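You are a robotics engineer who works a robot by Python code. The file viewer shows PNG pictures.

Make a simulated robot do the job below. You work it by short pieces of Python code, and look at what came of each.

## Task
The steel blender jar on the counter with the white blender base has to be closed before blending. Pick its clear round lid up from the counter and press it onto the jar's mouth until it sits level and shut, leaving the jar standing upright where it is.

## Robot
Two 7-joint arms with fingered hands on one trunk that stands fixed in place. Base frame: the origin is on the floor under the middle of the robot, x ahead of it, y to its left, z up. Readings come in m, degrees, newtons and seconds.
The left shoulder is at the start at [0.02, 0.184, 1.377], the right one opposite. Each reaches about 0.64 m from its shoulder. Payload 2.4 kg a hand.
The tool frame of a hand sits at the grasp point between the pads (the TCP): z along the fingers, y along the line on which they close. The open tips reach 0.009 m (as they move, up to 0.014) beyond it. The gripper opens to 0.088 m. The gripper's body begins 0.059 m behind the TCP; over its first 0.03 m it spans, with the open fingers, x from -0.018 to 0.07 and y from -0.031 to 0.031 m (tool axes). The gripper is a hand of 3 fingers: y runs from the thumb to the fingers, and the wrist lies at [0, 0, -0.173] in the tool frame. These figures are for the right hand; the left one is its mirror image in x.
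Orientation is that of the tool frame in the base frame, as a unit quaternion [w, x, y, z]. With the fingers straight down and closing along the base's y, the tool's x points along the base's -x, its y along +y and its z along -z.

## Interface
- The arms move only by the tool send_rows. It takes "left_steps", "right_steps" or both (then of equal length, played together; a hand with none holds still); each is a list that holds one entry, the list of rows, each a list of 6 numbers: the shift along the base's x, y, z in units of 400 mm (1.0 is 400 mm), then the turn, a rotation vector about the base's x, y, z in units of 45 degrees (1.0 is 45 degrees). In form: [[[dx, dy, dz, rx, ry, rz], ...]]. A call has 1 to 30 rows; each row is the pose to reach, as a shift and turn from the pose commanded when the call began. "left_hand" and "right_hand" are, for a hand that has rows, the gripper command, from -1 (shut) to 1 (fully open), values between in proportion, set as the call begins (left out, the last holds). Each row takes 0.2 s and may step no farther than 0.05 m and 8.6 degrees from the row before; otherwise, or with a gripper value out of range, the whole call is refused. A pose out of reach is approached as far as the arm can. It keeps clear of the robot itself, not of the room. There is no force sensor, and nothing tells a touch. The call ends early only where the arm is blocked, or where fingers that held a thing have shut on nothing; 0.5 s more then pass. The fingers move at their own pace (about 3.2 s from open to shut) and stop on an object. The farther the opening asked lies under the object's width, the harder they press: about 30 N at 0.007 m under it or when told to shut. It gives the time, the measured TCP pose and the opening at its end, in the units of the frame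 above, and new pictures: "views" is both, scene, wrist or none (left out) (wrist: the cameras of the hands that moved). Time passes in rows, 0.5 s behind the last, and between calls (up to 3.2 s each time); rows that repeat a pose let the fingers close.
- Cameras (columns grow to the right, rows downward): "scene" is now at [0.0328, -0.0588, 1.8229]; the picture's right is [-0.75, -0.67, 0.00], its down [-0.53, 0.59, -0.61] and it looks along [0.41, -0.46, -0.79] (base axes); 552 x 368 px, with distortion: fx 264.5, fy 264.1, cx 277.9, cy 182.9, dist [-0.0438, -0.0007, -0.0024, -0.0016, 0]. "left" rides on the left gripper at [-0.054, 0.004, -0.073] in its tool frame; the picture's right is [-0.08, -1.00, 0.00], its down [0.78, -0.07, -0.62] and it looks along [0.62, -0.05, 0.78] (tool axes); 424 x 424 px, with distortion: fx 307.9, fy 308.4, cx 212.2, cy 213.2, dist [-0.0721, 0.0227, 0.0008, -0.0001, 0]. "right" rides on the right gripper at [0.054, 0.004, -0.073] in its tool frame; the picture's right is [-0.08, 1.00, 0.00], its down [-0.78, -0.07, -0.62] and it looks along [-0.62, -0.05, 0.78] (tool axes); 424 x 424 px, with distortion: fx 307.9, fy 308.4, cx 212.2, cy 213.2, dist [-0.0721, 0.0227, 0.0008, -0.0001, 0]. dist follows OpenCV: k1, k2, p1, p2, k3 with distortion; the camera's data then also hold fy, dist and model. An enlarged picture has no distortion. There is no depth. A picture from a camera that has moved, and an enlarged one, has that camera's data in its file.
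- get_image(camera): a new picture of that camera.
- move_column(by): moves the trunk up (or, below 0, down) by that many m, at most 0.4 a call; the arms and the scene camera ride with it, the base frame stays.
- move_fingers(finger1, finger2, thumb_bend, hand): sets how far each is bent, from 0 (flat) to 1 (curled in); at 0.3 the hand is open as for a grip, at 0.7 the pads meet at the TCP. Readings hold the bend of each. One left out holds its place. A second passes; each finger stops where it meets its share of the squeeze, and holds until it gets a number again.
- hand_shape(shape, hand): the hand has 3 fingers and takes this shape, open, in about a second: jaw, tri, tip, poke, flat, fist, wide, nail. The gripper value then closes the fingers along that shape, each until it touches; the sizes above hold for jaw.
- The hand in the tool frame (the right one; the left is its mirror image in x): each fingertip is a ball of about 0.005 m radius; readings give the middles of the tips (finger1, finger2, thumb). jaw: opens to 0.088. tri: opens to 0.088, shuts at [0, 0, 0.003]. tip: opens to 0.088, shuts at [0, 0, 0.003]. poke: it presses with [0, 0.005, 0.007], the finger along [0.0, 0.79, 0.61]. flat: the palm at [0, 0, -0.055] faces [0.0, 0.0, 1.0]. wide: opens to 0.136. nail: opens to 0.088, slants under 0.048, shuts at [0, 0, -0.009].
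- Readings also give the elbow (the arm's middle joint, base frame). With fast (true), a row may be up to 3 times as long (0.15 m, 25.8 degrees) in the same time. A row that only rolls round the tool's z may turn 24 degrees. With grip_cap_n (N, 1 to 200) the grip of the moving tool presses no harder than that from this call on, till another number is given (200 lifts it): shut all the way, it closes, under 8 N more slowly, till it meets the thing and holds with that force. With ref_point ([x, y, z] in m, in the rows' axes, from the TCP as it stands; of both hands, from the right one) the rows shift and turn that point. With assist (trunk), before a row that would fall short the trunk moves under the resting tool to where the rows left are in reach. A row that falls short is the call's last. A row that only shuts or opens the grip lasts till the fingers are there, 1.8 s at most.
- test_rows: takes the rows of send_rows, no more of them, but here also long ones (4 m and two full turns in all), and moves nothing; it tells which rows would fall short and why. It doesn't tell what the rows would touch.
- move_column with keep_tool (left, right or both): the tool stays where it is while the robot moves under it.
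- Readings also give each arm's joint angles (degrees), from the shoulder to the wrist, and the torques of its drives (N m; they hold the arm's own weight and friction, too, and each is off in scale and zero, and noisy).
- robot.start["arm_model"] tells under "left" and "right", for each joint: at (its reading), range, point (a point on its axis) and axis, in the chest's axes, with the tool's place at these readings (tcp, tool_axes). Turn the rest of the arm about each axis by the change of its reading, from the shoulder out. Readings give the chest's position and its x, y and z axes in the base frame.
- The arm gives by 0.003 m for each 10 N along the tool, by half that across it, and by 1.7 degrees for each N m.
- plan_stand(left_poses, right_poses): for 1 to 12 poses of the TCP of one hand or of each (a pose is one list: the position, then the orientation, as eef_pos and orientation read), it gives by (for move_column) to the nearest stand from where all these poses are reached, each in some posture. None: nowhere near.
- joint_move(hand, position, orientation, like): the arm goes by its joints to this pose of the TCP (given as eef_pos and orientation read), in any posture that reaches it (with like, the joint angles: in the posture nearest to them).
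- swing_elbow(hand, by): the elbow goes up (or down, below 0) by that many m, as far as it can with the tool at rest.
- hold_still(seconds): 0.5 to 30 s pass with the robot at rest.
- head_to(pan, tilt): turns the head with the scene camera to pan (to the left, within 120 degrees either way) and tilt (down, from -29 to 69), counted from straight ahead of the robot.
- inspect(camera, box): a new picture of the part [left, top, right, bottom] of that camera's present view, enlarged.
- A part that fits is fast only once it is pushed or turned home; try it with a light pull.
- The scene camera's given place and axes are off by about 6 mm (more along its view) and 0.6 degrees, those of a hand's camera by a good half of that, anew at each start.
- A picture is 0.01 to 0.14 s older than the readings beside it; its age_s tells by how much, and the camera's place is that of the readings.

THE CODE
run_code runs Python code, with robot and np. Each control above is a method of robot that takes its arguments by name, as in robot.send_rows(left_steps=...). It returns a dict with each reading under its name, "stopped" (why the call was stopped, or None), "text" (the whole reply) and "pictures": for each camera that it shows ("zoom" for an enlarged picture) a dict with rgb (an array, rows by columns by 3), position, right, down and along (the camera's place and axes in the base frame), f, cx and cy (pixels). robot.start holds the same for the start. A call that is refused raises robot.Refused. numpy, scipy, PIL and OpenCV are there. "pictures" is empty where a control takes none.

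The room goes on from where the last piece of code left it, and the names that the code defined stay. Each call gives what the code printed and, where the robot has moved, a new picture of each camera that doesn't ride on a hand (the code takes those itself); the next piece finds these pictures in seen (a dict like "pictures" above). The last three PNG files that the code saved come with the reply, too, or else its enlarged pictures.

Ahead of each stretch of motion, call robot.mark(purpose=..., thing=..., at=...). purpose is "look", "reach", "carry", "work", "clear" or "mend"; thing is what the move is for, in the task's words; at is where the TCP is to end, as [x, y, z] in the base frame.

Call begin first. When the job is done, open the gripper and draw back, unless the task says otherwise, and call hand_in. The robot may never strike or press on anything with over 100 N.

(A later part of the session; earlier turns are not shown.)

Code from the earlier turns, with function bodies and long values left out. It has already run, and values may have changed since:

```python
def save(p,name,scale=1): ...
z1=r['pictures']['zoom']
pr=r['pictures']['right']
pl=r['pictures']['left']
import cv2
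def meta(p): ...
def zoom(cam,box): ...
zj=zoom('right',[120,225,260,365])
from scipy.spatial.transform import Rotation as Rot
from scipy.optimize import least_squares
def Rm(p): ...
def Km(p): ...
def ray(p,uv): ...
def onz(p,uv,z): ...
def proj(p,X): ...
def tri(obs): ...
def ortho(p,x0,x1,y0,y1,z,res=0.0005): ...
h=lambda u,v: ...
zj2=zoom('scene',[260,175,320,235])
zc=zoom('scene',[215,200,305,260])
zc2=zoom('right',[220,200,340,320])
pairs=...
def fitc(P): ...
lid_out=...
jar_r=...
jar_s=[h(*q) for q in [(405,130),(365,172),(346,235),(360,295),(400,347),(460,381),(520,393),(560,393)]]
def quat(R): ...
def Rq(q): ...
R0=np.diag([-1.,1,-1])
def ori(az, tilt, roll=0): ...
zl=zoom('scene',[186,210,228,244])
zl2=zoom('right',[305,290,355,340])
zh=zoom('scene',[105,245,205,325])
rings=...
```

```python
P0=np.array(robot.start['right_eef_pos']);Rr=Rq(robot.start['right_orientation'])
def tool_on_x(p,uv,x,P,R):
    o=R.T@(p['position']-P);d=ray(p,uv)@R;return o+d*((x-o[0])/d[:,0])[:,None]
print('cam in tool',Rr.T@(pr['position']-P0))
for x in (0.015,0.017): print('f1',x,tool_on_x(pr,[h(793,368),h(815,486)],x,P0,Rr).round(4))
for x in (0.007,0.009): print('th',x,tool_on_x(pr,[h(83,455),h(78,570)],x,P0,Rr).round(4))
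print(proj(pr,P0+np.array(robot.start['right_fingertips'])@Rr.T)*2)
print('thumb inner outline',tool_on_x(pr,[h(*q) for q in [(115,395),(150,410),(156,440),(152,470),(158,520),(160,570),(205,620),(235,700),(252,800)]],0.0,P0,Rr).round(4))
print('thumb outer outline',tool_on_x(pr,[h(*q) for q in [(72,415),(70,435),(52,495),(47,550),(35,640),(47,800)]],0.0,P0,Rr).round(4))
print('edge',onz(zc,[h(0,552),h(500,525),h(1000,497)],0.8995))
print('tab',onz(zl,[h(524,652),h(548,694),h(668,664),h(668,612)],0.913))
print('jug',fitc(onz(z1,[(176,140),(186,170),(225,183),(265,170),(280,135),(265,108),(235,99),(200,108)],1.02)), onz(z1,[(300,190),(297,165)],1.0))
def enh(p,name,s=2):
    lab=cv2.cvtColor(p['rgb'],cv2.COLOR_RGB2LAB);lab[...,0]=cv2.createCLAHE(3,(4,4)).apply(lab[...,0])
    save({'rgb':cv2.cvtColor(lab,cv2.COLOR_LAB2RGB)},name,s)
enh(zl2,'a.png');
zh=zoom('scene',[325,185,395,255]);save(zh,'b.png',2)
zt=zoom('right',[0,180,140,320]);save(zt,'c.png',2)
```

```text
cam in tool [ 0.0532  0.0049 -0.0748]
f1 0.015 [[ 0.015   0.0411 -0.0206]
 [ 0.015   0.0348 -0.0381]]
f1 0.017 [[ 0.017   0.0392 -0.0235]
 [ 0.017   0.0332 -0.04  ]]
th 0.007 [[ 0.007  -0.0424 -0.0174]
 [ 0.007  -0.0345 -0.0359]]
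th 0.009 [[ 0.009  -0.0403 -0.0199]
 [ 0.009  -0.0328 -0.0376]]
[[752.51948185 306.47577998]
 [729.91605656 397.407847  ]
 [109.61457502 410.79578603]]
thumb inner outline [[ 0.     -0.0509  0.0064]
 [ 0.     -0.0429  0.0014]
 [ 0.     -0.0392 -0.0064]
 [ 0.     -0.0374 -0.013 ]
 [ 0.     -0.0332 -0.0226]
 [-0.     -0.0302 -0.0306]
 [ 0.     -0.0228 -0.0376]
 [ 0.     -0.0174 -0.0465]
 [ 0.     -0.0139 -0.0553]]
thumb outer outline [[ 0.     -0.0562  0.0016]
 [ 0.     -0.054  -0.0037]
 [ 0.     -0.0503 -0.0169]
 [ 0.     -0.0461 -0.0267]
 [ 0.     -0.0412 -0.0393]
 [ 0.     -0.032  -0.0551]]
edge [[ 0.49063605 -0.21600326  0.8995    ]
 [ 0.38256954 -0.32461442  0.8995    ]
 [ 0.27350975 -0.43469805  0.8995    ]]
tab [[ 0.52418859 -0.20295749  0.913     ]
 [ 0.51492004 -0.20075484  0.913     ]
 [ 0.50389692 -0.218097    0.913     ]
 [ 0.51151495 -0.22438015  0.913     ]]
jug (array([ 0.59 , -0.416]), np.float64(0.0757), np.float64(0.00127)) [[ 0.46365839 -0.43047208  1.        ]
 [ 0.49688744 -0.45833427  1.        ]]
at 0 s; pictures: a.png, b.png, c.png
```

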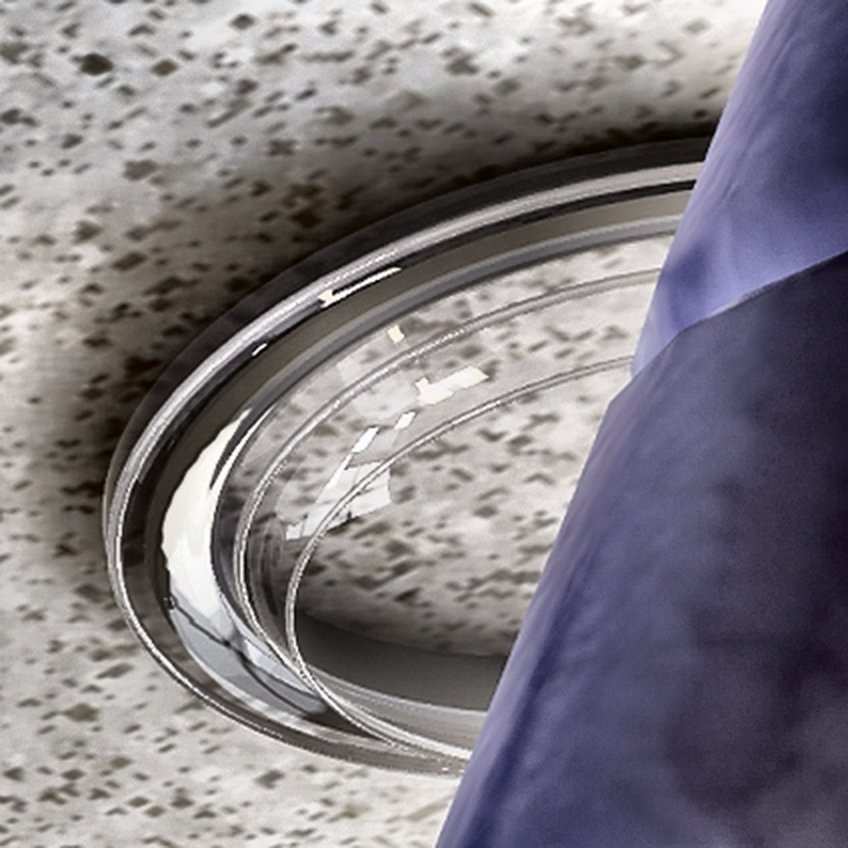

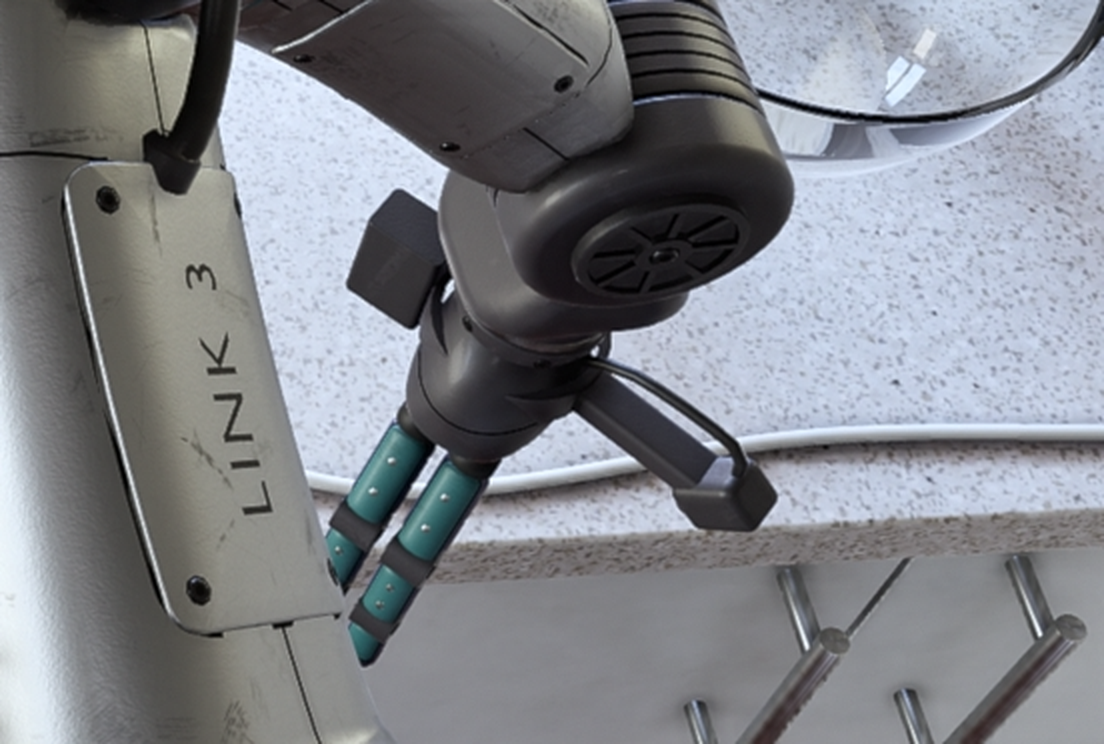

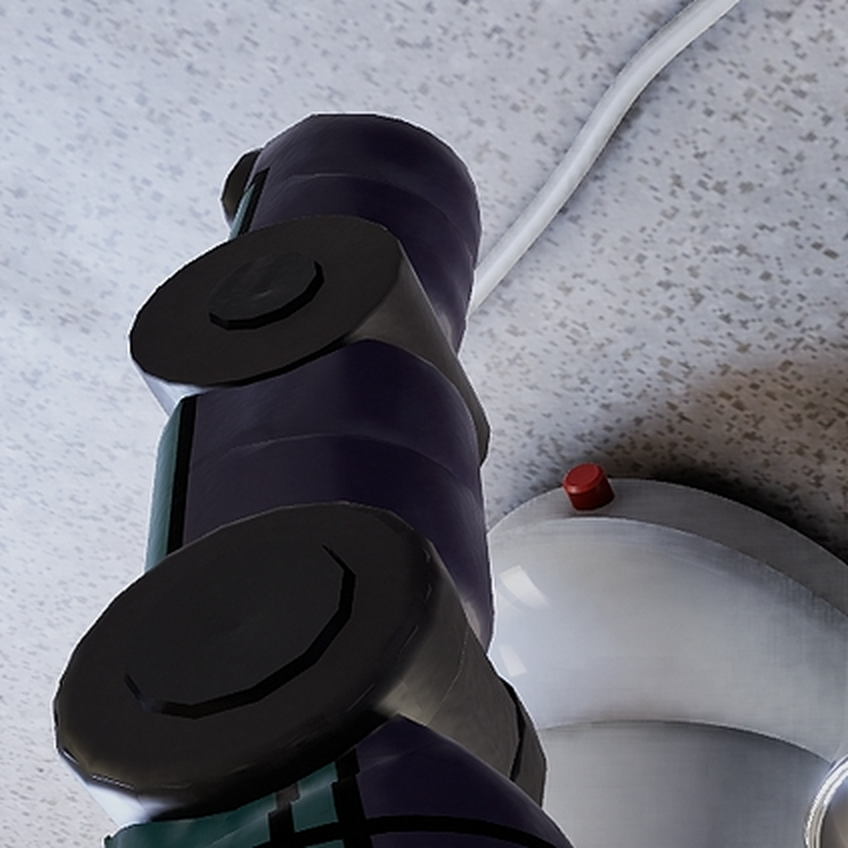

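```python
AM=robot.start['arm_model']['right']
def fk(q,full=False):
    R=np.eye(3);t=np.zeros(3);pts=[];axs=[]
    for i in range(7):
        a=np.array(AM['axis'][i]);a=a/np.linalg.norm(a);p=np.array(AM['point'][i])
        pts.append(R@p+t);axs.append(R@a)
        Ri=Rot.from_rotvec(a*np.radians(q[i]-AM['at'][i])).as_matrix()
        t=R@(p-Ri@p)+t;R=R@Ri
    P=R@np.array(AM['tcp'])+t;RR=R@np.array(AM['tool_axes']).T
    return (P,RR,np.array(pts),np.array(axs)) if full else (P,RR)
for e in (2,10,20,30,40,50,60):
    q=list(AM['at']);q[3]=e;_,_,pts,_=fk(q,True);print(e,np.linalg.norm(pts[5]-pts[1]).round(4))
lo=np.array(AM['range'])[:,0];hi=np.array(AM['range'])[:,1]
def ik(P,R,q0,cz):
    def f(q):
        p,r=fk(q);return np.r_[(p+[0,0,cz]-P)*1000,Rot.from_matrix(r@R.T).as_rotvec()*300,(q-q0)*0.01]
    s=least_squares(f,np.clip(q0,lo+1,hi-1),bounds=(lo,hi));return s.x,np.linalg.norm(s.fun[:6])
def rows_from(poses,Pc,Rc):
    return [[list(map(float,np.r_[(P-Pc)/0.4,np.degrees(Rot.from_matrix(R@Rc.T).as_rotvec())/45])) for P,R in poses]]
ease=lambda s:s*s*(3-2*s)
def trap(n,a=0.2):
    t=(np.arange(n*20)+.5)/(n*20);v=np.minimum(1,np.minimum(t,1-t)/a);c=np.cumsum(v);return (c/c[-1])[19::20]
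Rg=ori(-6,40,180-4.6)
print('thumb,f2,f1',(np.array([[0,-.05,.003],[-.008,.049,.003],[.008,.049,.003]])@Rg.T).round(4))
Pa=np.array([0.535,-0.241,1.30])
def path1(n=28):
    out=[]
    for s in trap(n):
        yaw=(174+4.6)*s
        az=-72+(66)*s
        R=Rot.from_rotvec(np.radians(40*s)*np.array([np.sin(np.radians(az)),-np.cos(np.radians(az)),0])).as_matrix()@Rot.from_euler('z',yaw,degrees=True).as_matrix()@R0
        C=np.array([0.36,-0.45,1.26]);P=(1-s)**2*P0+2*s*(1-s)*C+s*s*Pa
        out.append((P,R))
    return out
pp=path1();print(np.degrees(Rot.from_matrix(pp[-1][1]@Rg.T).magnitude()))
q=np.array(AM['at'])
for i,(P,R) in enumerate(pp):
    q,e=ik(P,R,q,1.376)
    if i%3==0:print(q.round(0),round(e,2))
for t in (36,38,40,42):
    for cz in (1.10,1.07):
        qq,e=ik(np.array([0.567,-0.245,0.925]),ori(-6,t,175.4),q,cz);print(t,cz,qq.round(0),round(e,2))
print(robot.test_rows(right_steps=rows_from(pp,P0,R0))['text'])
for t in (36,38,40,42):
    print(t,robot.test_rows(right_steps=rows_from(pp+[(np.array([0.567,-0.245,0.925+0.30]),ori(-6,t,175.4))],P0,R0))['text'])
```

```text
2 0.4607
10 0.4627
20 0.462
30 0.4578
40 0.4501
50 0.439
60 0.4246
thumb,f2,f1 [[ 0.0041  0.0497 -0.0049]
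 [-0.0063 -0.0491 -0.0049]
 [ 0.0059 -0.0491  0.0054]]
5.869077557910864e-15
[ 121.   27.  -67.  116. -104.   46.  -42.] 0.0
[ 123.   21.  -66.  116. -105.   45.  -46.] 0.0
[ 125.   11.  -62.  114. -108.   43.  -55.] 0.0
[ 128.    3.  -58.  110. -111.   41.  -66.] 0.0
[ 130.   -2.  -53.  105. -113.   39.  -78.] 0.0
[ 131.   -6.  -47.   98. -115.   37.  -90.] 0.0
[ 131.   -9.  -41.   91. -117.   35. -103.] 0.0
[ 130.  -10.  -35.   81. -120.   33. -117.] 0.0
[ 127.  -10.  -31.   72. -123.   31. -127.] 0.0
[ 126.  -11.  -30.   68. -124.   31. -130.] 0.0
36 1.1 [ 101.   -5.  -36.   40. -127.   35. -117.] 0.01
36 1.07 [ 105.   -5.  -37.   41. -128.   38. -116.] 0.01
38 1.1 [ 103.   -5.  -34.   44. -125.   30. -121.] 0.0
38 1.07 [ 107.   -6.  -35.   46. -126.   34. -120.] 0.0
40 1.1 [ 104.   -5.  -31.   48. -123.   26. -126.] 0.0
40 1.07 [ 108.   -6.  -32.   50. -124.   29. -124.] 0.0
42 1.1 [ 106.   -5.  -28.   51. -121.   22. -130.] 0.0
42 1.07 [ 110.   -6.  -30.   53. -122.   25. -128.] 0.0
every row is in reach
right fingertips at the last pose, as now bent (base frame): [[0.542, -0.29, 1.305], [0.53, -0.29, 1.295], [0.539, -0.191, 1.296]]
36 every row is in reach
right fingertips at the last pose, as now bent (base frame): [[0.574, -0.294, 1.229], [0.561, -0.294, 1.22], [0.571, -0.195, 1.221]]
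38 every row is in reach
right fingertips at the last pose, as now bent (base frame): [[0.574, -0.294, 1.23], [0.561, -0.294, 1.22], [0.571, -0.195, 1.221]]
40 every row is in reach
right fingertips at the last pose, as now bent (base frame): [[0.574, -0.294, 1.23], [0.562, -0.294, 1.22], [0.571, -0.195, 1.221]]
42 every row is in reach
right fingertips at the last pose, as now bent (base frame): [[0.574, -0.294, 1.231], [0.562, -0.294, 1.22], [0.571, -0.195, 1.221]]
at 0 s; pictures: scene
```

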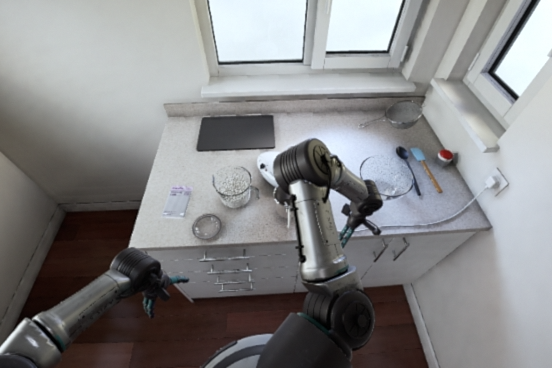

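```python
TILT=36
Rg=ori(-6,TILT,180-4.6)
Pa=np.array([0.553,-0.243,1.29])
def path1(n=28):
    out=[]
    for s in trap(n):
        yaw=(174+4.6)*s
        az=-72+(66)*s
        R=Rot.from_rotvec(np.radians(TILT*s)*np.array([np.sin(np.radians(az)),-np.cos(np.radians(az)),0])).as_matrix()@Rot.from_euler('z',yaw,degrees=True).as_matrix()@R0
        C=np.array([0.36,-0.45,1.26]);P=(1-s)**2*P0+2*s*(1-s)*C+s*s*Pa
        out.append((P,R))
    return out
rows=rows_from(path1(),P0,R0)
t=robot.test_rows(right_steps=rows)['text'];print(t)
assert 'every row is in reach' in t
robot.mark(purpose='reach',thing='clear round lid',at=[0.567,-0.245,0.925])
r=robot.send_rows(right_steps=rows,views='both');print(r['text'])
r1=r;p1=r['pictures']['right'];s1=r['pictures']['scene'];save(p1,'a.png',2)
uv=proj(p1,[0.567,-0.245,0.915])[0];print(uv)
z1l=zoom('right',[int(uv[0]-55),int(uv[1]-55),int(uv[0]+55),int(uv[1]+55)]);save(z1l,'b.png',2)
s1j=zoom('scene',[260,172,330,232]);save(s1j,'c.png',2)
```

```text
every row is in reach
right fingertips at the last pose, as now bent (base frame): [[0.56, -0.292, 1.294], [0.547, -0.292, 1.285], [0.557, -0.193, 1.286]]
clock: 6.1
left_eef_pos: [0.3251, -0.0143, 1.1881]
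left_orientation: [0.0, 0.0, 1.0, 0.001]
left_opening: 0.088
left_shape: jaw
left_bend: [0.3, 0.3, 0.3]
left_fingertips: [[-0.007, 0.0491, 0.0033], [0.0083, 0.0487, 0.0039], [0.0002, -0.0498, 0.0032]]
left_joint angles: [110.6, 3.6, 60.6, 89.3, 113.3, 64.2, -15.0]
left_joint torques: [9.25, 1.23, 2.34, -0.62, -0.07, 0.1, -0.04]
left_elbow: [0.2472, 0.1782, 1.4491]
right_eef_pos: [0.5541, -0.2409, 1.2901]
right_orientation: [0.027, 0.951, -0.012, 0.307]
right_opening: 0.088
right_shape: jaw
right_bend: [0.3, 0.3, 0.3]
right_fingertips: [[0.0086, 0.0488, 0.0044], [-0.0077, 0.049, 0.0044], [-0.0006, -0.0504, 0.0027]]
right_joint angles: [116.5, -8.4, -36.4, 50.7, -128.8, 41.8, -118.2]
right_joint torques: [8.66, 0.66, -1.06, -1.95, 0.06, -0.22, 0.01]
right_elbow: [0.2436, -0.1676, 1.4653]
right joints allow a turn about the tool's z of: [290.0, -70.0]
trunk travel left (down, up): [-0.59, 0.24]
chest position: [0.0002, 0.0003, 1.3757]
chest axes: [[1.0, 0.0, -0.0003], [0.0, 1.0, 0.0001], [0.0003, -0.0001, 1.0]]
head pan, tilt: [-48.2, 52.2]
[215.06363022 190.61845506]
at 6 s; pictures: scene, a.png, b.png, c.png
```

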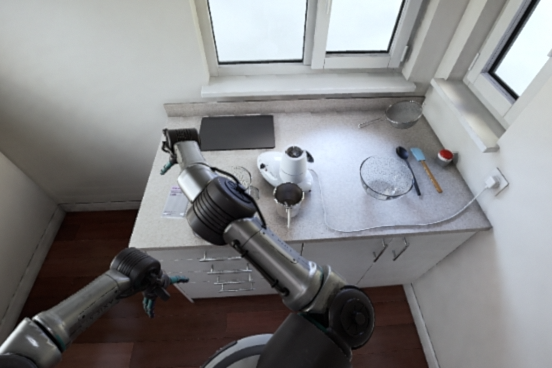

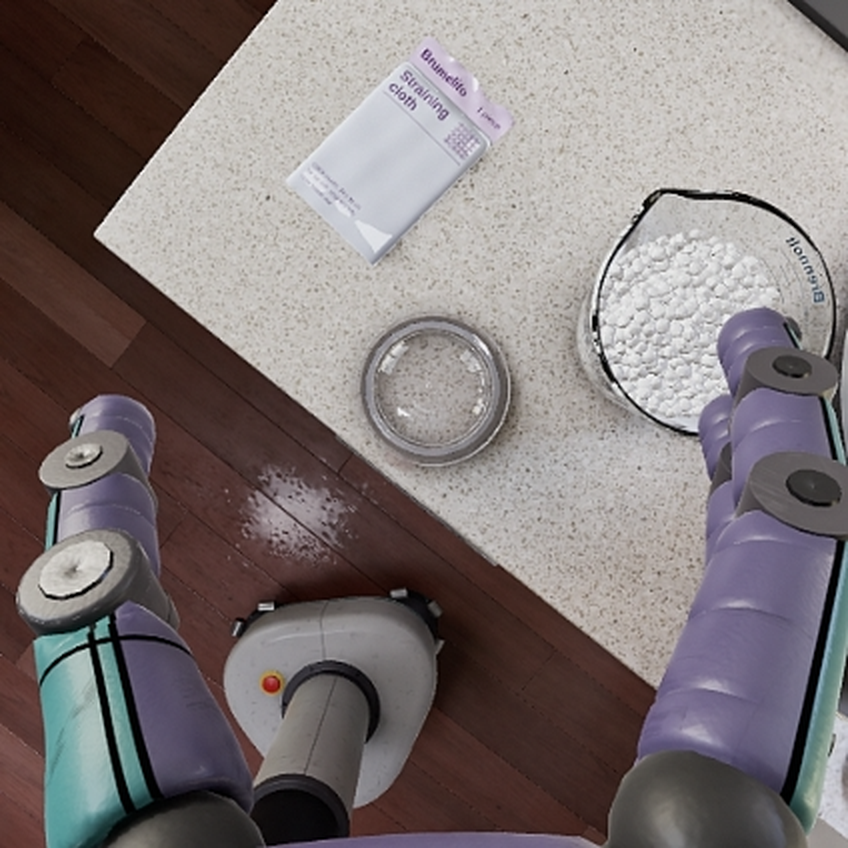

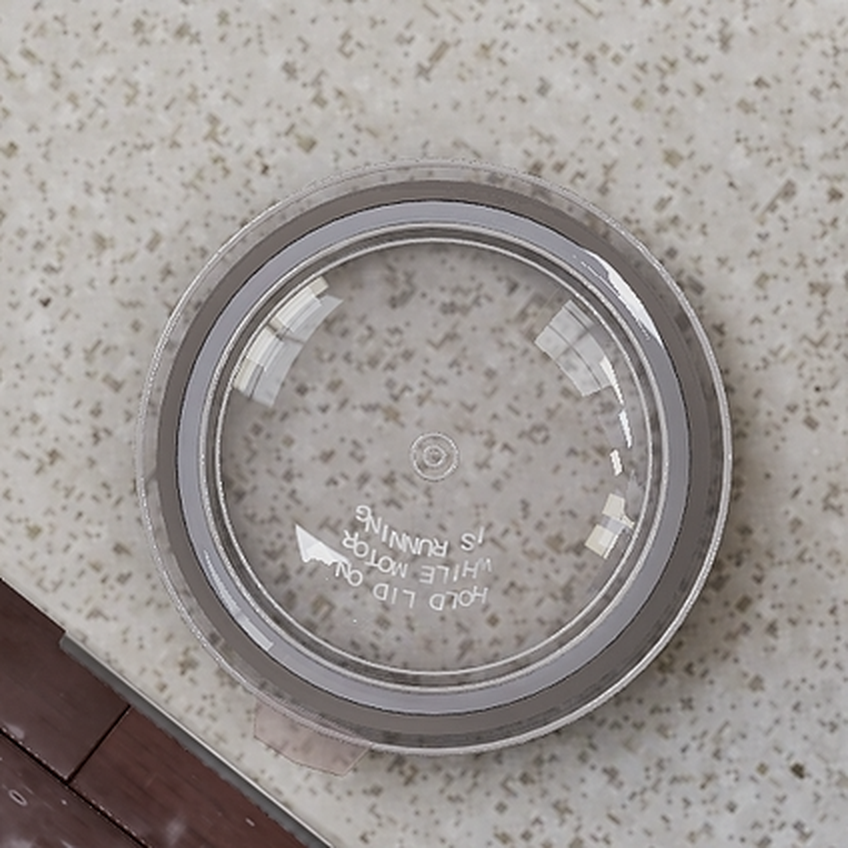

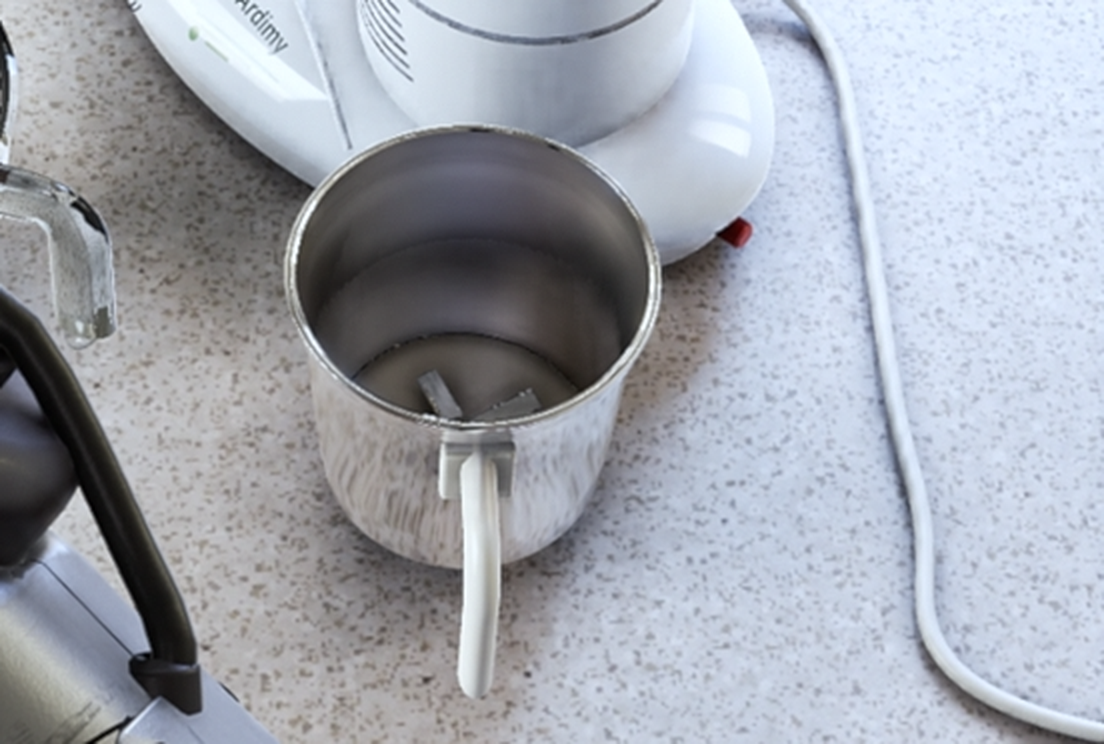

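```python
def short(r):
    print({k:r[k] for k in ['clock','stopped','right_eef_pos','right_orientation','right_opening','right_bend','right_fingertips','right_joint angles','right_joint torques','chest position'] if k in r})
for z in (1.0,1.02,1.04):
    print('jug',z,fitc(onz(z1,[(176,140),(186,170),(225,183),(265,170),(280,135),(265,108),(235,99),(200,108)],z)),fitc(onz(p1,[h(*q) for q in [(590,310),(605,255),(600,360),(635,410),(690,434),(740,193),(800,225),(835,290)]],z)))
print(onz(p1,h(576,320),0.92))
print('lid',fitc(onz(z1l,[h(*q) for q in [(137,460),(435,159),(733,460),(435,756),(225,248),(646,248),(646,668),(224,668)]],0.9135)),onz(z1l,h(434,457),0.933))
print('apex',tri([(z1l,h(434,457)),(zl,h(524,301))]))
jar_s1=[h(*q) for q in [(283,275),(305,200),(370,145),(470,123),(570,146),(635,205),(662,280),(640,350),(575,405),(470,429),(370,402),(305,345)]]
for z in (1.02,1.025,1.03):print('jar',fitc(onz(s1j,jar_s1,z)))
r=robot.hand_shape(shape='wide',hand='right');short(r)
pw=robot.get_image(camera='right')['pictures']['right'];save(pw,'a.png',2);rw=r
```

```text
jug 1.0 (array([ 0.6039, -0.4249]), np.float64(0.0775), np.float64(0.0013)) (array([ 0.5884, -0.4251]), np.float64(0.0781), np.float64(0.0009))
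jug 1.02 (array([ 0.59 , -0.416]), np.float64(0.0757), np.float64(0.00127)) (array([ 0.5866, -0.4154]), np.float64(0.074), np.float64(0.00085))
jug 1.04 (array([ 0.5761, -0.4071]), np.float64(0.0738), np.float64(0.00123)) (array([ 0.5848, -0.4057]), np.float64(0.0699), np.float64(0.00081))
[[ 0.60110726 -0.35783601  0.92      ]]
lid (array([ 0.5612, -0.2465]), np.float64(0.0589), np.float64(9e-05)) [[ 0.561449   -0.24608194  0.933     ]]
apex (array([ 0.56218602, -0.24352306,  0.93869721]), [0.0026259552324135933, 0.0026259552324136974])
jar (array([ 0.3838, -0.5111]), np.float64(0.0568), np.float64(0.00031))
jar (array([ 0.3816, -0.5082]), np.float64(0.0565), np.float64(0.00031))
jar (array([ 0.3794, -0.5054]), np.float64(0.0561), np.float64(0.00031))
{'clock': 7.0, 'stopped': None, 'right_eef_pos': [0.5542, -0.2416, 1.2904], 'right_orientation': [0.027, 0.951, -0.012, 0.307], 'right_opening': 0.1356, 'right_bend': [0.0, 0.0, 0.0], 'right_fingertips': [[0.0083, 0.0722, -0.0121], [-0.0087, 0.0724, -0.0124], [0.0005, -0.0725, -0.0137]], 'right_joint angles': [116.4, -8.4, -36.5, 50.3, -128.9, 42.0, -118.0], 'right_joint torques': [8.3, 0.49, -1.15, -2.19, 0.03, -0.18, 0.02], 'chest position': [0.0002, 0.0003, 1.3757]}
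at 7 s; pictures: scene, a.png
```

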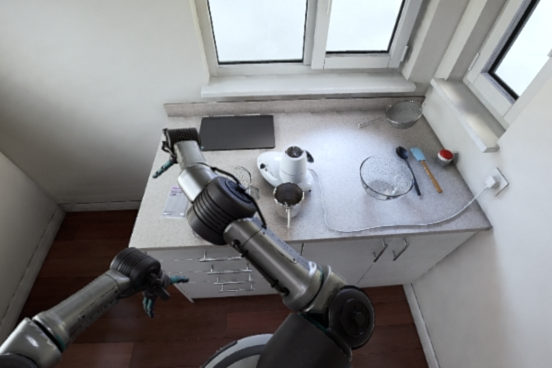

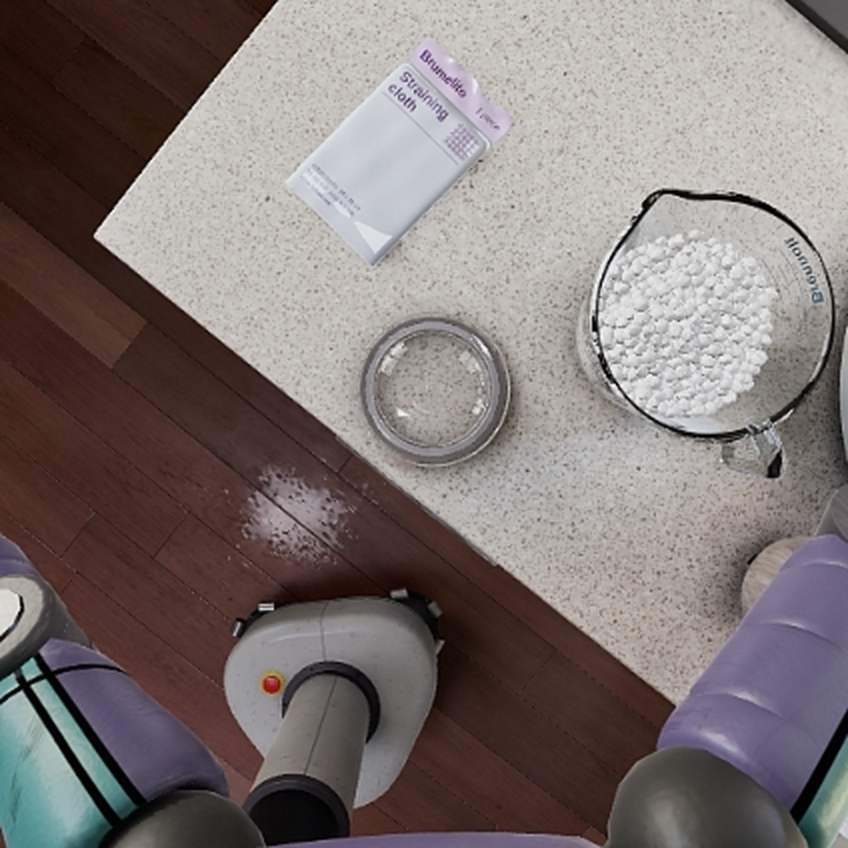

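```python
r=robot.move_column(by=-0.29);short(r);r2=r
p2=robot.get_image(camera='right')['pictures']['right'];save(p2,'a.png',2)
uv=proj(p2,[0.562,-0.246,0.915])[0];print(uv)
z2l=zoom('right',[int(uv[0]-125),int(uv[1]-125),int(uv[0]+125),int(uv[1]+125)]);save(z2l,'b.png',2)
s2=robot.get_image(camera='scene')['pictures']['scene']
uv=proj(s2,[0.381,-0.51,0.99])[0]
s2j=zoom('scene',[int(uv[0]-60),int(uv[1]-40),int(uv[0]+60),int(uv[1]+40)]);save(s2j,'c.png',2)
```

```text
{'clock': 11.3, 'stopped': None, 'right_eef_pos': [0.5537, -0.2417, 1.0013], 'right_orientation': [0.027, 0.951, -0.012, 0.307], 'right_opening': 0.1358, 'right_bend': [0.0, 0.0, 0.0], 'right_fingertips': [[0.0078, 0.0726, -0.0126], [-0.0083, 0.0734, -0.0126], [0.0008, -0.0733, -0.0155]], 'right_joint angles': [116.4, -8.4, -36.8, 50.3, -128.6, 42.1, -118.0], 'right_joint torques': [7.91, 0.66, -0.85, -2.02, 0.02, -0.25, -0.01], 'chest position': [0.0014, 0.0008, 1.0866]}
[218.44546493 182.87292485]
at 11 s; pictures: scene, a.png, b.png, c.png
```

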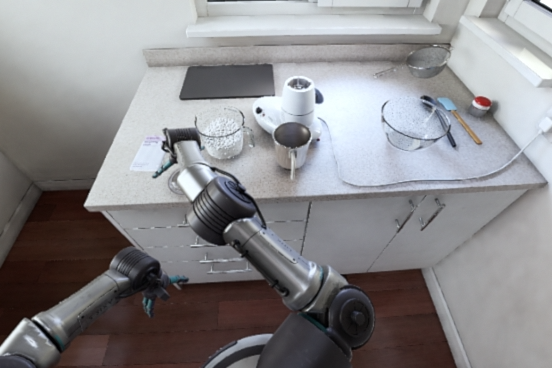

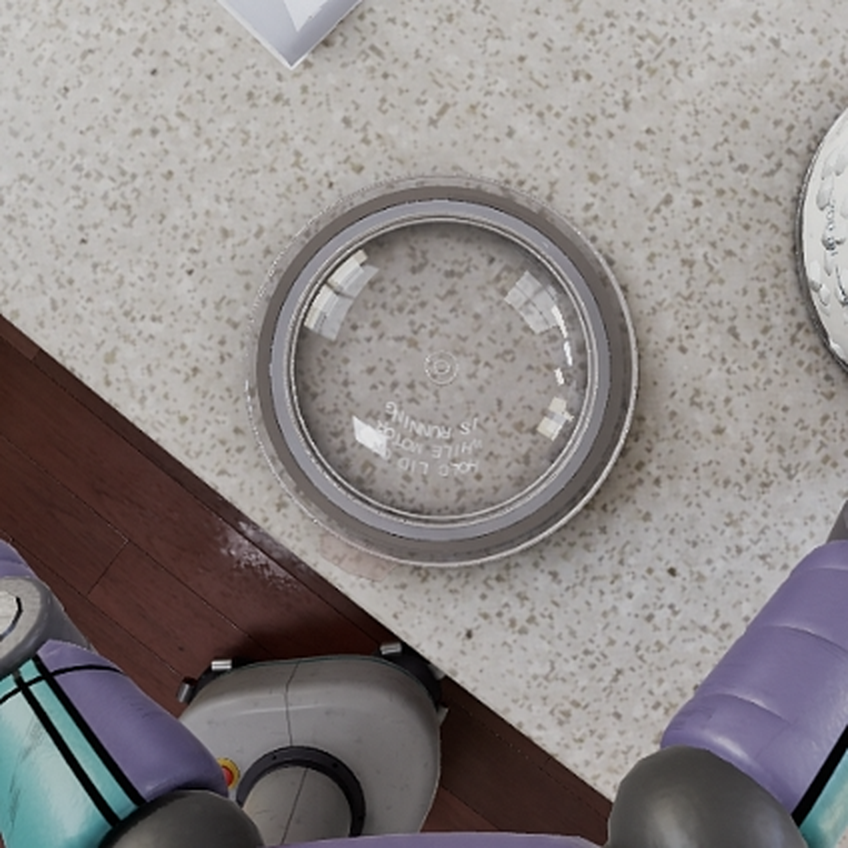

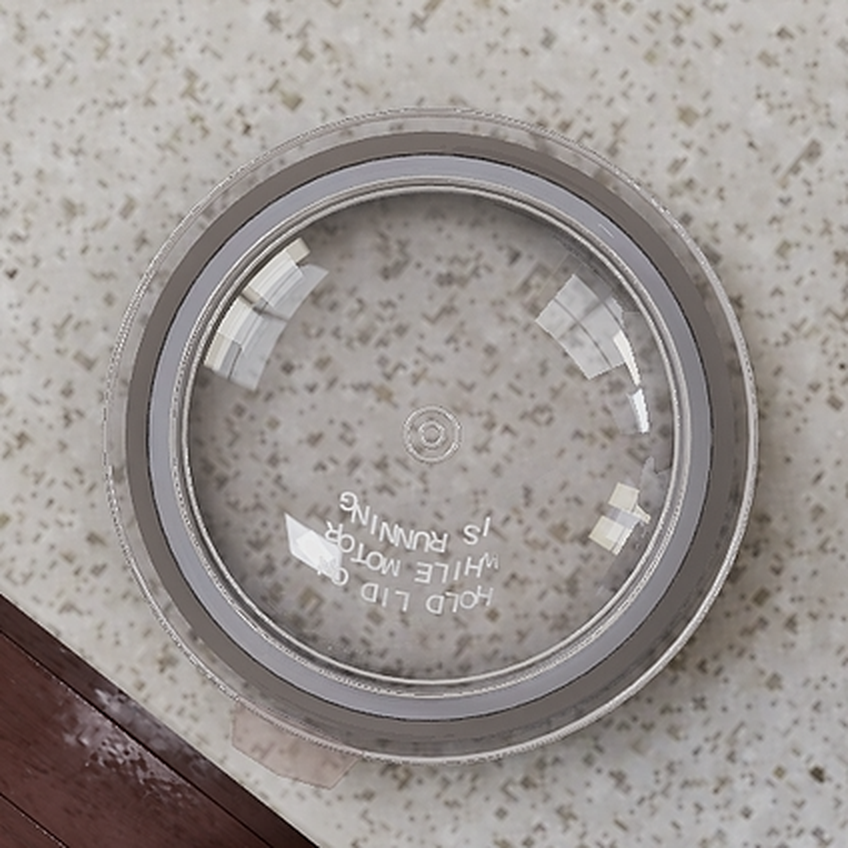

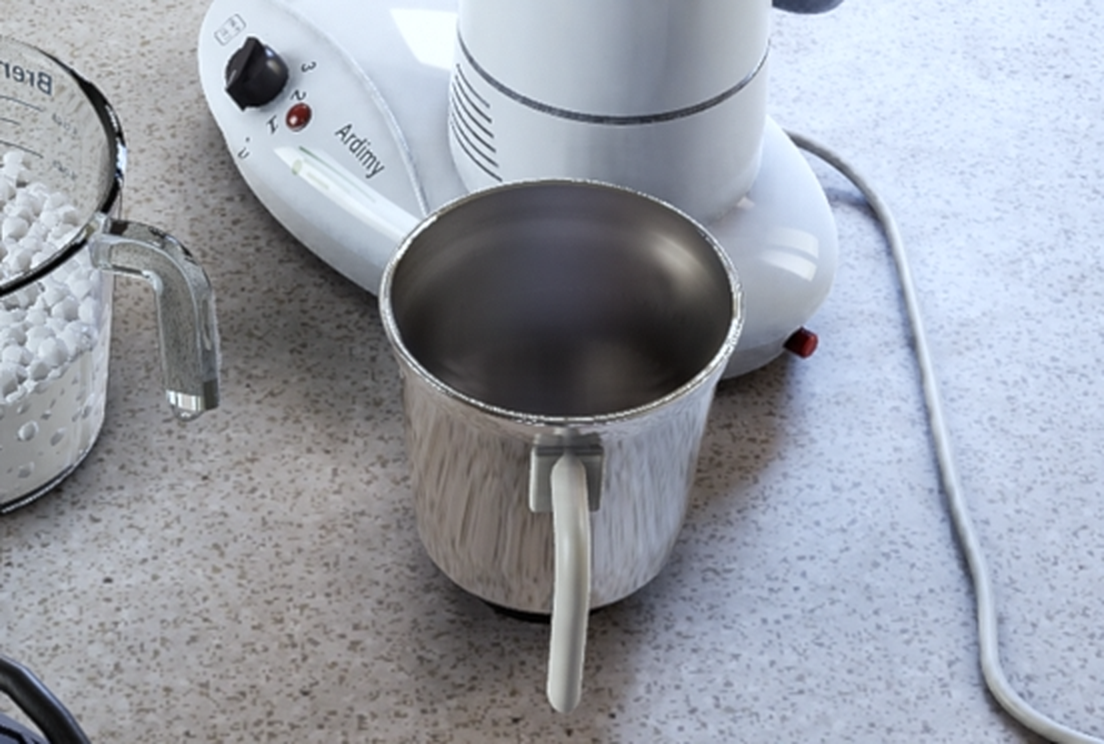

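```python
views={'zc':(zc,'s'),'zl':(zl,'s'),'s1j':(s1j,'s'),'s2j':(s2j,'s'),'zc2':(zc2,'r'),'zl2':(zl2,'r'),'zj':(zj,'r'),'z1l':(z1l,'r'),'z2l':(z2l,'r'),'p2':(p2,'r'),'pw':(pw,'r')}
stand={'zc':0,'zl':0,'s1j':1,'s2j':2,'zc2':3,'zl2':3,'zj':3,'z1l':4,'z2l':5,'p2':5,'pw':6}
def patch(p,c,hw,z=0.9,res=0.0004):
    n=int(hw/res);g=np.arange(-n,n+1)*res
    XX,YY=np.meshgrid(c[0]+g,c[1]+g);uv=proj(p,np.c_[XX.ravel(),YY.ravel(),np.full(XX.size,z)]).astype(np.float32)
    H,W=p['rgb'].shape[:2]
    if uv.min()<0 or uv[:,0].max()>W-1 or uv[:,1].max()>H-1: return None
    im=cv2.remap(cv2.cvtColor(p['rgb'],cv2.COLOR_RGB2GRAY).astype(np.float32),uv[:,0].reshape(XX.shape),uv[:,1].reshape(XX.shape),cv2.INTER_CUBIC)
    return cv2.GaussianBlur(im,(0,0),1.2)-cv2.GaussianBlur(im,(0,0),8)
def match(pa,pb,c,z=0.9,res=0.0004):
    a=patch(pa,c,0.010,z);b=patch(pb,c,0.019,z)
    if a is None or b is None: return None
    m=cv2.matchTemplate(b,a,cv2.TM_CCOEFF_NORMED);_,mx,_,(i,j)=cv2.minMaxLoc(m)
    if mx<0.68 or min(i,j)<1 or max(i,j)>m.shape[0]-2: return None
    m2=m.copy();m2[max(0,j-6):j+7,max(0,i-6):i+7]=0
    if m2.max()>0.55*mx: return None
    sub=lambda l,c_,r_:0.5*(l-r_)/(l-2*c_+r_)
    k=(m.shape[0]-1)/2
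    d=np.array([i+sub(*m[j,i-1:i+2])-k,j+sub(*m[j-1:j+2,i])-k])*res
    return proj(pa,[c[0],c[1],z])[0],proj(pb,[c[0]+d[0],c[1]+d[1],z])[0],d
import itertools
M={}
def add_matches(a,b):
    L=[]
    G=np.array([(x,y,0.9) for x in np.arange(0.2,0.7,0.015) for y in np.arange(-0.7,-0.1,0.015)])
    ok=np.ones(len(G),bool)
    for n in (a,b):
        p=views[n][0];uv=proj(p,G);H,W=p['rgb'].shape[:2];ok&=(uv.min(1)>0)&(uv[:,0]<W)&(uv[:,1]<H)
    for c in G[ok]:
        if (c[0]-0.4906)*0.709-(c[1]+0.216)*0.705<0.02: continue
        if np.hypot(c[0]-.562,c[1]+.246)<0.075: continue
        m=match(views[a][0],views[b][0],c)
        if m is not None:L.append(m)
    if len(L)>=3:
        D=np.array([l[2] for l in L]);k=np.linalg.norm(D-np.median(D,0),axis=1)<0.0025
        M[a,b]=(np.array([l[0] for l in L])[k],np.array([l[1] for l in L])[k]);print(a,b,k.sum(),np.median(D,0).round(4))
for a,b in itertools.combinations(views,2):
    if stand[a]!=stand[b]: add_matches(a,b)
```

```text
zc s1j 31 [-0.0002  0.0001]
zc s2j 53 [ 0.0006 -0.0023]
zc zc2 104 [ 0.0038 -0.0039]
zc zj 13 [ 0.0035 -0.0047]
zc p2 22 [-0.0077 -0.0018]
zc pw 134 [-0.0071 -0.0004]
zl z1l 4 [-0.0081 -0.0035]
zl p2 6 [-0.0083 -0.0025]
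zl pw 17 [-0.0077 -0.0028]
s1j s2j 105 [ 0.0005 -0.0024]
s1j zc2 3 [ 0.003  -0.0038]
s1j zj 5 [ 0.0025 -0.0042]
s1j pw 33 [-0.007  0.   ]
s2j zc2 38 [ 0.003 -0.002]
s2j zj 17 [ 0.0029 -0.0024]
s2j pw 62 [-0.0078  0.0022]
z1l p2 17 [-0.0011 -0.0001]
z1l pw 17 [0.0003 0.0007]
z2l pw 8 [0.0015 0.0009]
p2 pw 91 [0.0014 0.0008]
at 11 s; pictures: none, as the robot has not moved
```

```python
def circ(c,r,z,n=120,R=None):
    t=np.linspace(0,2*np.pi,n,endpoint=False);return np.c_[c[0]+r*np.cos(t),c[1]+r*np.sin(t),np.full(n,z)]
def samp(p,X):
    uv=proj(p,X).astype(np.float32);g=cv2.cvtColor(p['rgb'],cv2.COLOR_RGB2GRAY).astype(np.float32)
    return cv2.remap(g,uv[:,0].reshape(1,-1),uv[:,1].reshape(1,-1),cv2.INTER_LINEAR).ravel()
from scipy.optimize import minimize
def refine(p,pts,z,w=0.0005):
    c,r,_=fitc(onz(p,pts,z))
    f=lambda v:-np.mean(np.clip(2*samp(p,circ(v[:2]/1e3,v[2]/1e3,z,360))-samp(p,circ(v[:2]/1e3,v[2]/1e3-w,z,360))-samp(p,circ(v[:2]/1e3,v[2]/1e3+w,z,360)),-80,80))
    v0=np.r_[c,r]*1e3
    s=minimize(f,v0,method='Nelder-Mead',options={'initial_simplex':np.vstack([v0,v0+0.2*np.eye(3)])});print(v0,s.x.round(2),round(s.fun,1))
    return proj(p,circ(s.x[:2]/1e3,s.x[2]/1e3,z,12))
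H=lambda L:[h(*q) for q in L]
ringobs={k:[('zl',H(rings[k][0])),('zl2',H(rings[k][1]))] for k in ('outer','base','top')}
ringobs['outer']+=[('z1l',refine(z1l,H([(140,460),(435,162),(730,460),(435,752)]),0.9135)),('z2l',refine(z2l,H([(106,436),(432,111),(757,436),(432,762)]),0.9135))]
ringobs['base']+=[('z1l',refine(z1l,H([(204,458),(435,226),(666,458),(435,689)]),0.9155)),('z2l',refine(z2l,H([(173,436),(432,178),(690,436),(432,695)]),0.9155))]
ringobs['top']+=[('z1l',refine(z1l,H([(218,458),(435,241),(650,458),(435,673)]),0.9225)),('z2l',refine(z2l,H([(186,436),(432,189),(676,436),(432,681)]),0.9225))]
jar_s2=H([(378,300),(398,245),(460,197),(560,177),(660,195),(722,243),(746,305),(722,365),(660,408),(560,426),(460,402),(400,358)])
ringobs['jar']=[('zj',jar_r),('s1j',jar_s1),('s2j',jar_s2)]
apexobs=[('zl',h(524,301)),('z1l',h(434,457)),('z2l',h(431.5,434))]
def corr(p,m,e=np.zeros(6)):
    R=Rm(p);q=dict(p);q['position']=np.array(p['position'])+R@m[:3]+e[:3]
    R2=Rot.from_rotvec(e[3:]).as_matrix()@R@Rot.from_rotvec(m[3:6]).as_matrix();q['right'],q['down'],q['along']=R2.T
    q['f']=p['f']*(1+m[6]);q['fy']=p.get('fy',p['f'])*(1+m[6])
    return q
def BA(verbose=True):
    NS=max(stand.values())+1
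    def unpack(x):
        return {'s':x[:7],'r':x[7:14]},x[14:14+6*NS].reshape(NS,6),x[14+6*NS:]
    def f(x):
        m,e,g=unpack(x);V={k:corr(p,m[c],e[stand[k]]) for k,(p,c) in views.items()}
        zt=g[0];lc=g[1:3];res=[]
        for (a,b),(ua,ub) in M.items():
            res.append(((onz(V[a],ua,zt)-onz(V[b],ub,zt))[:,:2]).ravel()/0.0004*min(1,np.sqrt(25/len(ua))))
        for i,k in enumerate(('outer','base','top')):
            for v,uv in ringobs[k]:
                off=0.0005 if (k=='outer' and v=='zl') else 0
                res.append((np.linalg.norm(onz(V[v],uv,g[4+2*i])[:,:2]-lc,axis=1)-g[3+2*i]-off)/(0.0001 if v in('z1l','z2l','z3l') else 0.0005))
        for v,uv in apexobs: res.append((onz(V[v],uv,g[9])[0,:2]-lc)/0.0002)
        for v,uv in ringobs['jar']: res.append((np.linalg.norm(onz(V[v],uv,g[13])[:,:2]-g[10:12],axis=1)-g[12])/0.0005)
        res+= [m['s']/np.array([.004,.004,.006,.007,.007,.007,.004]),m['r']/np.array([.002,.002,.003,.004,.004,.004,.004]),(e/np.array([.0007]*3+[.0015]*3)).ravel()]
        return np.concatenate(res)
    x0=np.r_[np.zeros(14+6*NS),0.9,0.562,-0.246,0.059,0.9135,0.047,0.9155,0.043,0.9225,0.933,0.381,-0.51,0.056,1.025]
    s=least_squares(f,x0,x_scale=0.001,loss='soft_l1');m,e,g=unpack(s.x)
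    sd=np.sqrt(np.diag(np.linalg.inv(s.jac.T@s.jac)))
    if verbose:
        print('rms',np.sqrt(np.mean(s.fun**2)));print({k:v.round(4) for k,v in m.items()},sd[7:14].round(4));print(e.round(4))
        for n,v,d in zip('zt lx ly ro zo rb zb rt ztop zapex jx jy jr jz'.split(),g,sd[-14:]):print(n,round(v,4),round(d,4))
    return m,e,g
mnt,ee,g=BA()
```

```text
[ 561.4 -246.5   58.3] [ 561.4  -246.6    58.25] -39.2
[ 560.5 -246.9   56.9] [ 560.68 -246.58   56.36] -49.3
[ 561.4 -246.4   45.5] [ 561.69 -246.01   45.66] -73.1
[ 560.7 -247.    44.6] [ 560.39 -246.99   44.47] -46.5
[ 561.4 -246.2   41.9] [ 561.67 -246.08   41.99] -79.9
[ 560.6 -246.7   40.7] [ 560.66 -246.63   40.91] -80.0
rms 0.5784067364965246
{'s': array([-0.0013,  0.0039,  0.0043,  0.0029,  0.0056,  0.0012,  0.0018]), 'r': array([ 0.0012, -0.0012, -0.0047,  0.0023,  0.0008, -0.0023,  0.0073])} [0.001  0.0017 0.0044 0.0014 0.0015 0.0027 0.0039]
[[ 0.0001 -0.0001 -0.0001  0.0004  0.0001 -0.0006]
 [-0.0001 -0.0001 -0.0001  0.      0.0001  0.0003]
 [-0.      0.0003  0.0001 -0.0007 -0.0003  0.0001]
 [ 0.0001  0.     -0.0016 -0.0003  0.0005  0.0008]
 [-0.0004 -0.0004  0.0002  0.0012 -0.0005  0.0002]
 [ 0.0013  0.0006  0.0002 -0.0003  0.0012 -0.0001]
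 [-0.0006 -0.0002  0.0003 -0.0005 -0.0003 -0.0007]]
zt 0.9021 0.0043
lx 0.5638 0.0016
ly -0.2478 0.0008
ro 0.0588 0.0002
zo 0.9095 0.0043
rb 0.0461 0.0002
zb 0.9129 0.0043
rt 0.0424 0.0002
ztop 0.9198 0.0043
zapex 0.9299 0.0043
jx 0.3784 0.0017
jy -0.5107 0.0009
jr 0.0564 0.0002
jz 1.0233 0.0043
at 11 s; pictures: none, as the robot has not moved
```

```python
Pc=Pa+[0,0,-0.29];Rc=Rg.copy()
def go(poses,**kw):
    global Pc,Rc
    r=robot.send_rows(right_steps=rows_from(poses,Pc,Rc),**kw)
    Pc,Rc=np.array(poses[-1][0]),np.array(poses[-1][1]);short(r)
    if r['stopped']:print(r['text'])
    return r
def line(P,n,R=None,a=0.3):
    R=Rc if R is None else R;w=Rot.from_matrix(R@Rc.T).as_rotvec()
    return [(Pc+(np.array(P)-Pc)*s,Rot.from_rotvec(w*s).as_matrix()@Rc) for s in trap(n,a)]
T=np.array([0.5633,-0.249,0.921])
pp=line(T,8);t=robot.test_rows(right_steps=rows_from(pp,Pc,Rc))['text'];print(t);assert 'every row is in reach' in t
robot.mark(purpose='reach',thing='clear round lid',at=T.tolist())
r3=go(pp,right_hand=0.5,grip_cap_n=12,views='wrist');p3=r3['pictures']['right'];save(p3,'a.png',2)
z3l=zoom('right',[0,0,424,424]);save(z3l,'b.png',2)
def szoom(X,w=36):
    s=robot.get_image(camera='scene')['pictures']['scene'];uv=proj(s,X)[0]
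    return zoom('scene',[int(uv[0]-w),int(uv[1]-w*2/3),int(uv[0]+w),int(uv[1]+w*2/3)])
s3=szoom([0.563,-0.23,0.915]);save(s3,'c.png',2)
```

```text
every row is in reach
right fingertips at the last pose, as now bent (base frame): [[0.56, -0.32, 0.94], [0.547, -0.32, 0.931], [0.558, -0.174, 0.93]]
{'clock': 13.3, 'stopped': None, 'right_eef_pos': [0.5655, -0.2479, 0.9214], 'right_orientation': [0.027, 0.951, -0.012, 0.307], 'right_opening': 0.0993, 'right_bend': [0.2, 0.2, 0.11], 'right_fingertips': [[0.008, 0.0567, 0.0004], [-0.0082, 0.0558, -0.0003], [0.0002, -0.0566, -0.0014]], 'right_joint angles': [103.5, -5.1, -35.6, 42.7, -126.3, 35.0, -118.9], 'right_joint torques': [9.19, 0.2, -0.93, -1.98, 0.02, -0.17, 0.0], 'chest position': [0.0014, 0.0009, 1.0866]}
at 13 s; pictures: scene, a.png, b.png, c.png
```

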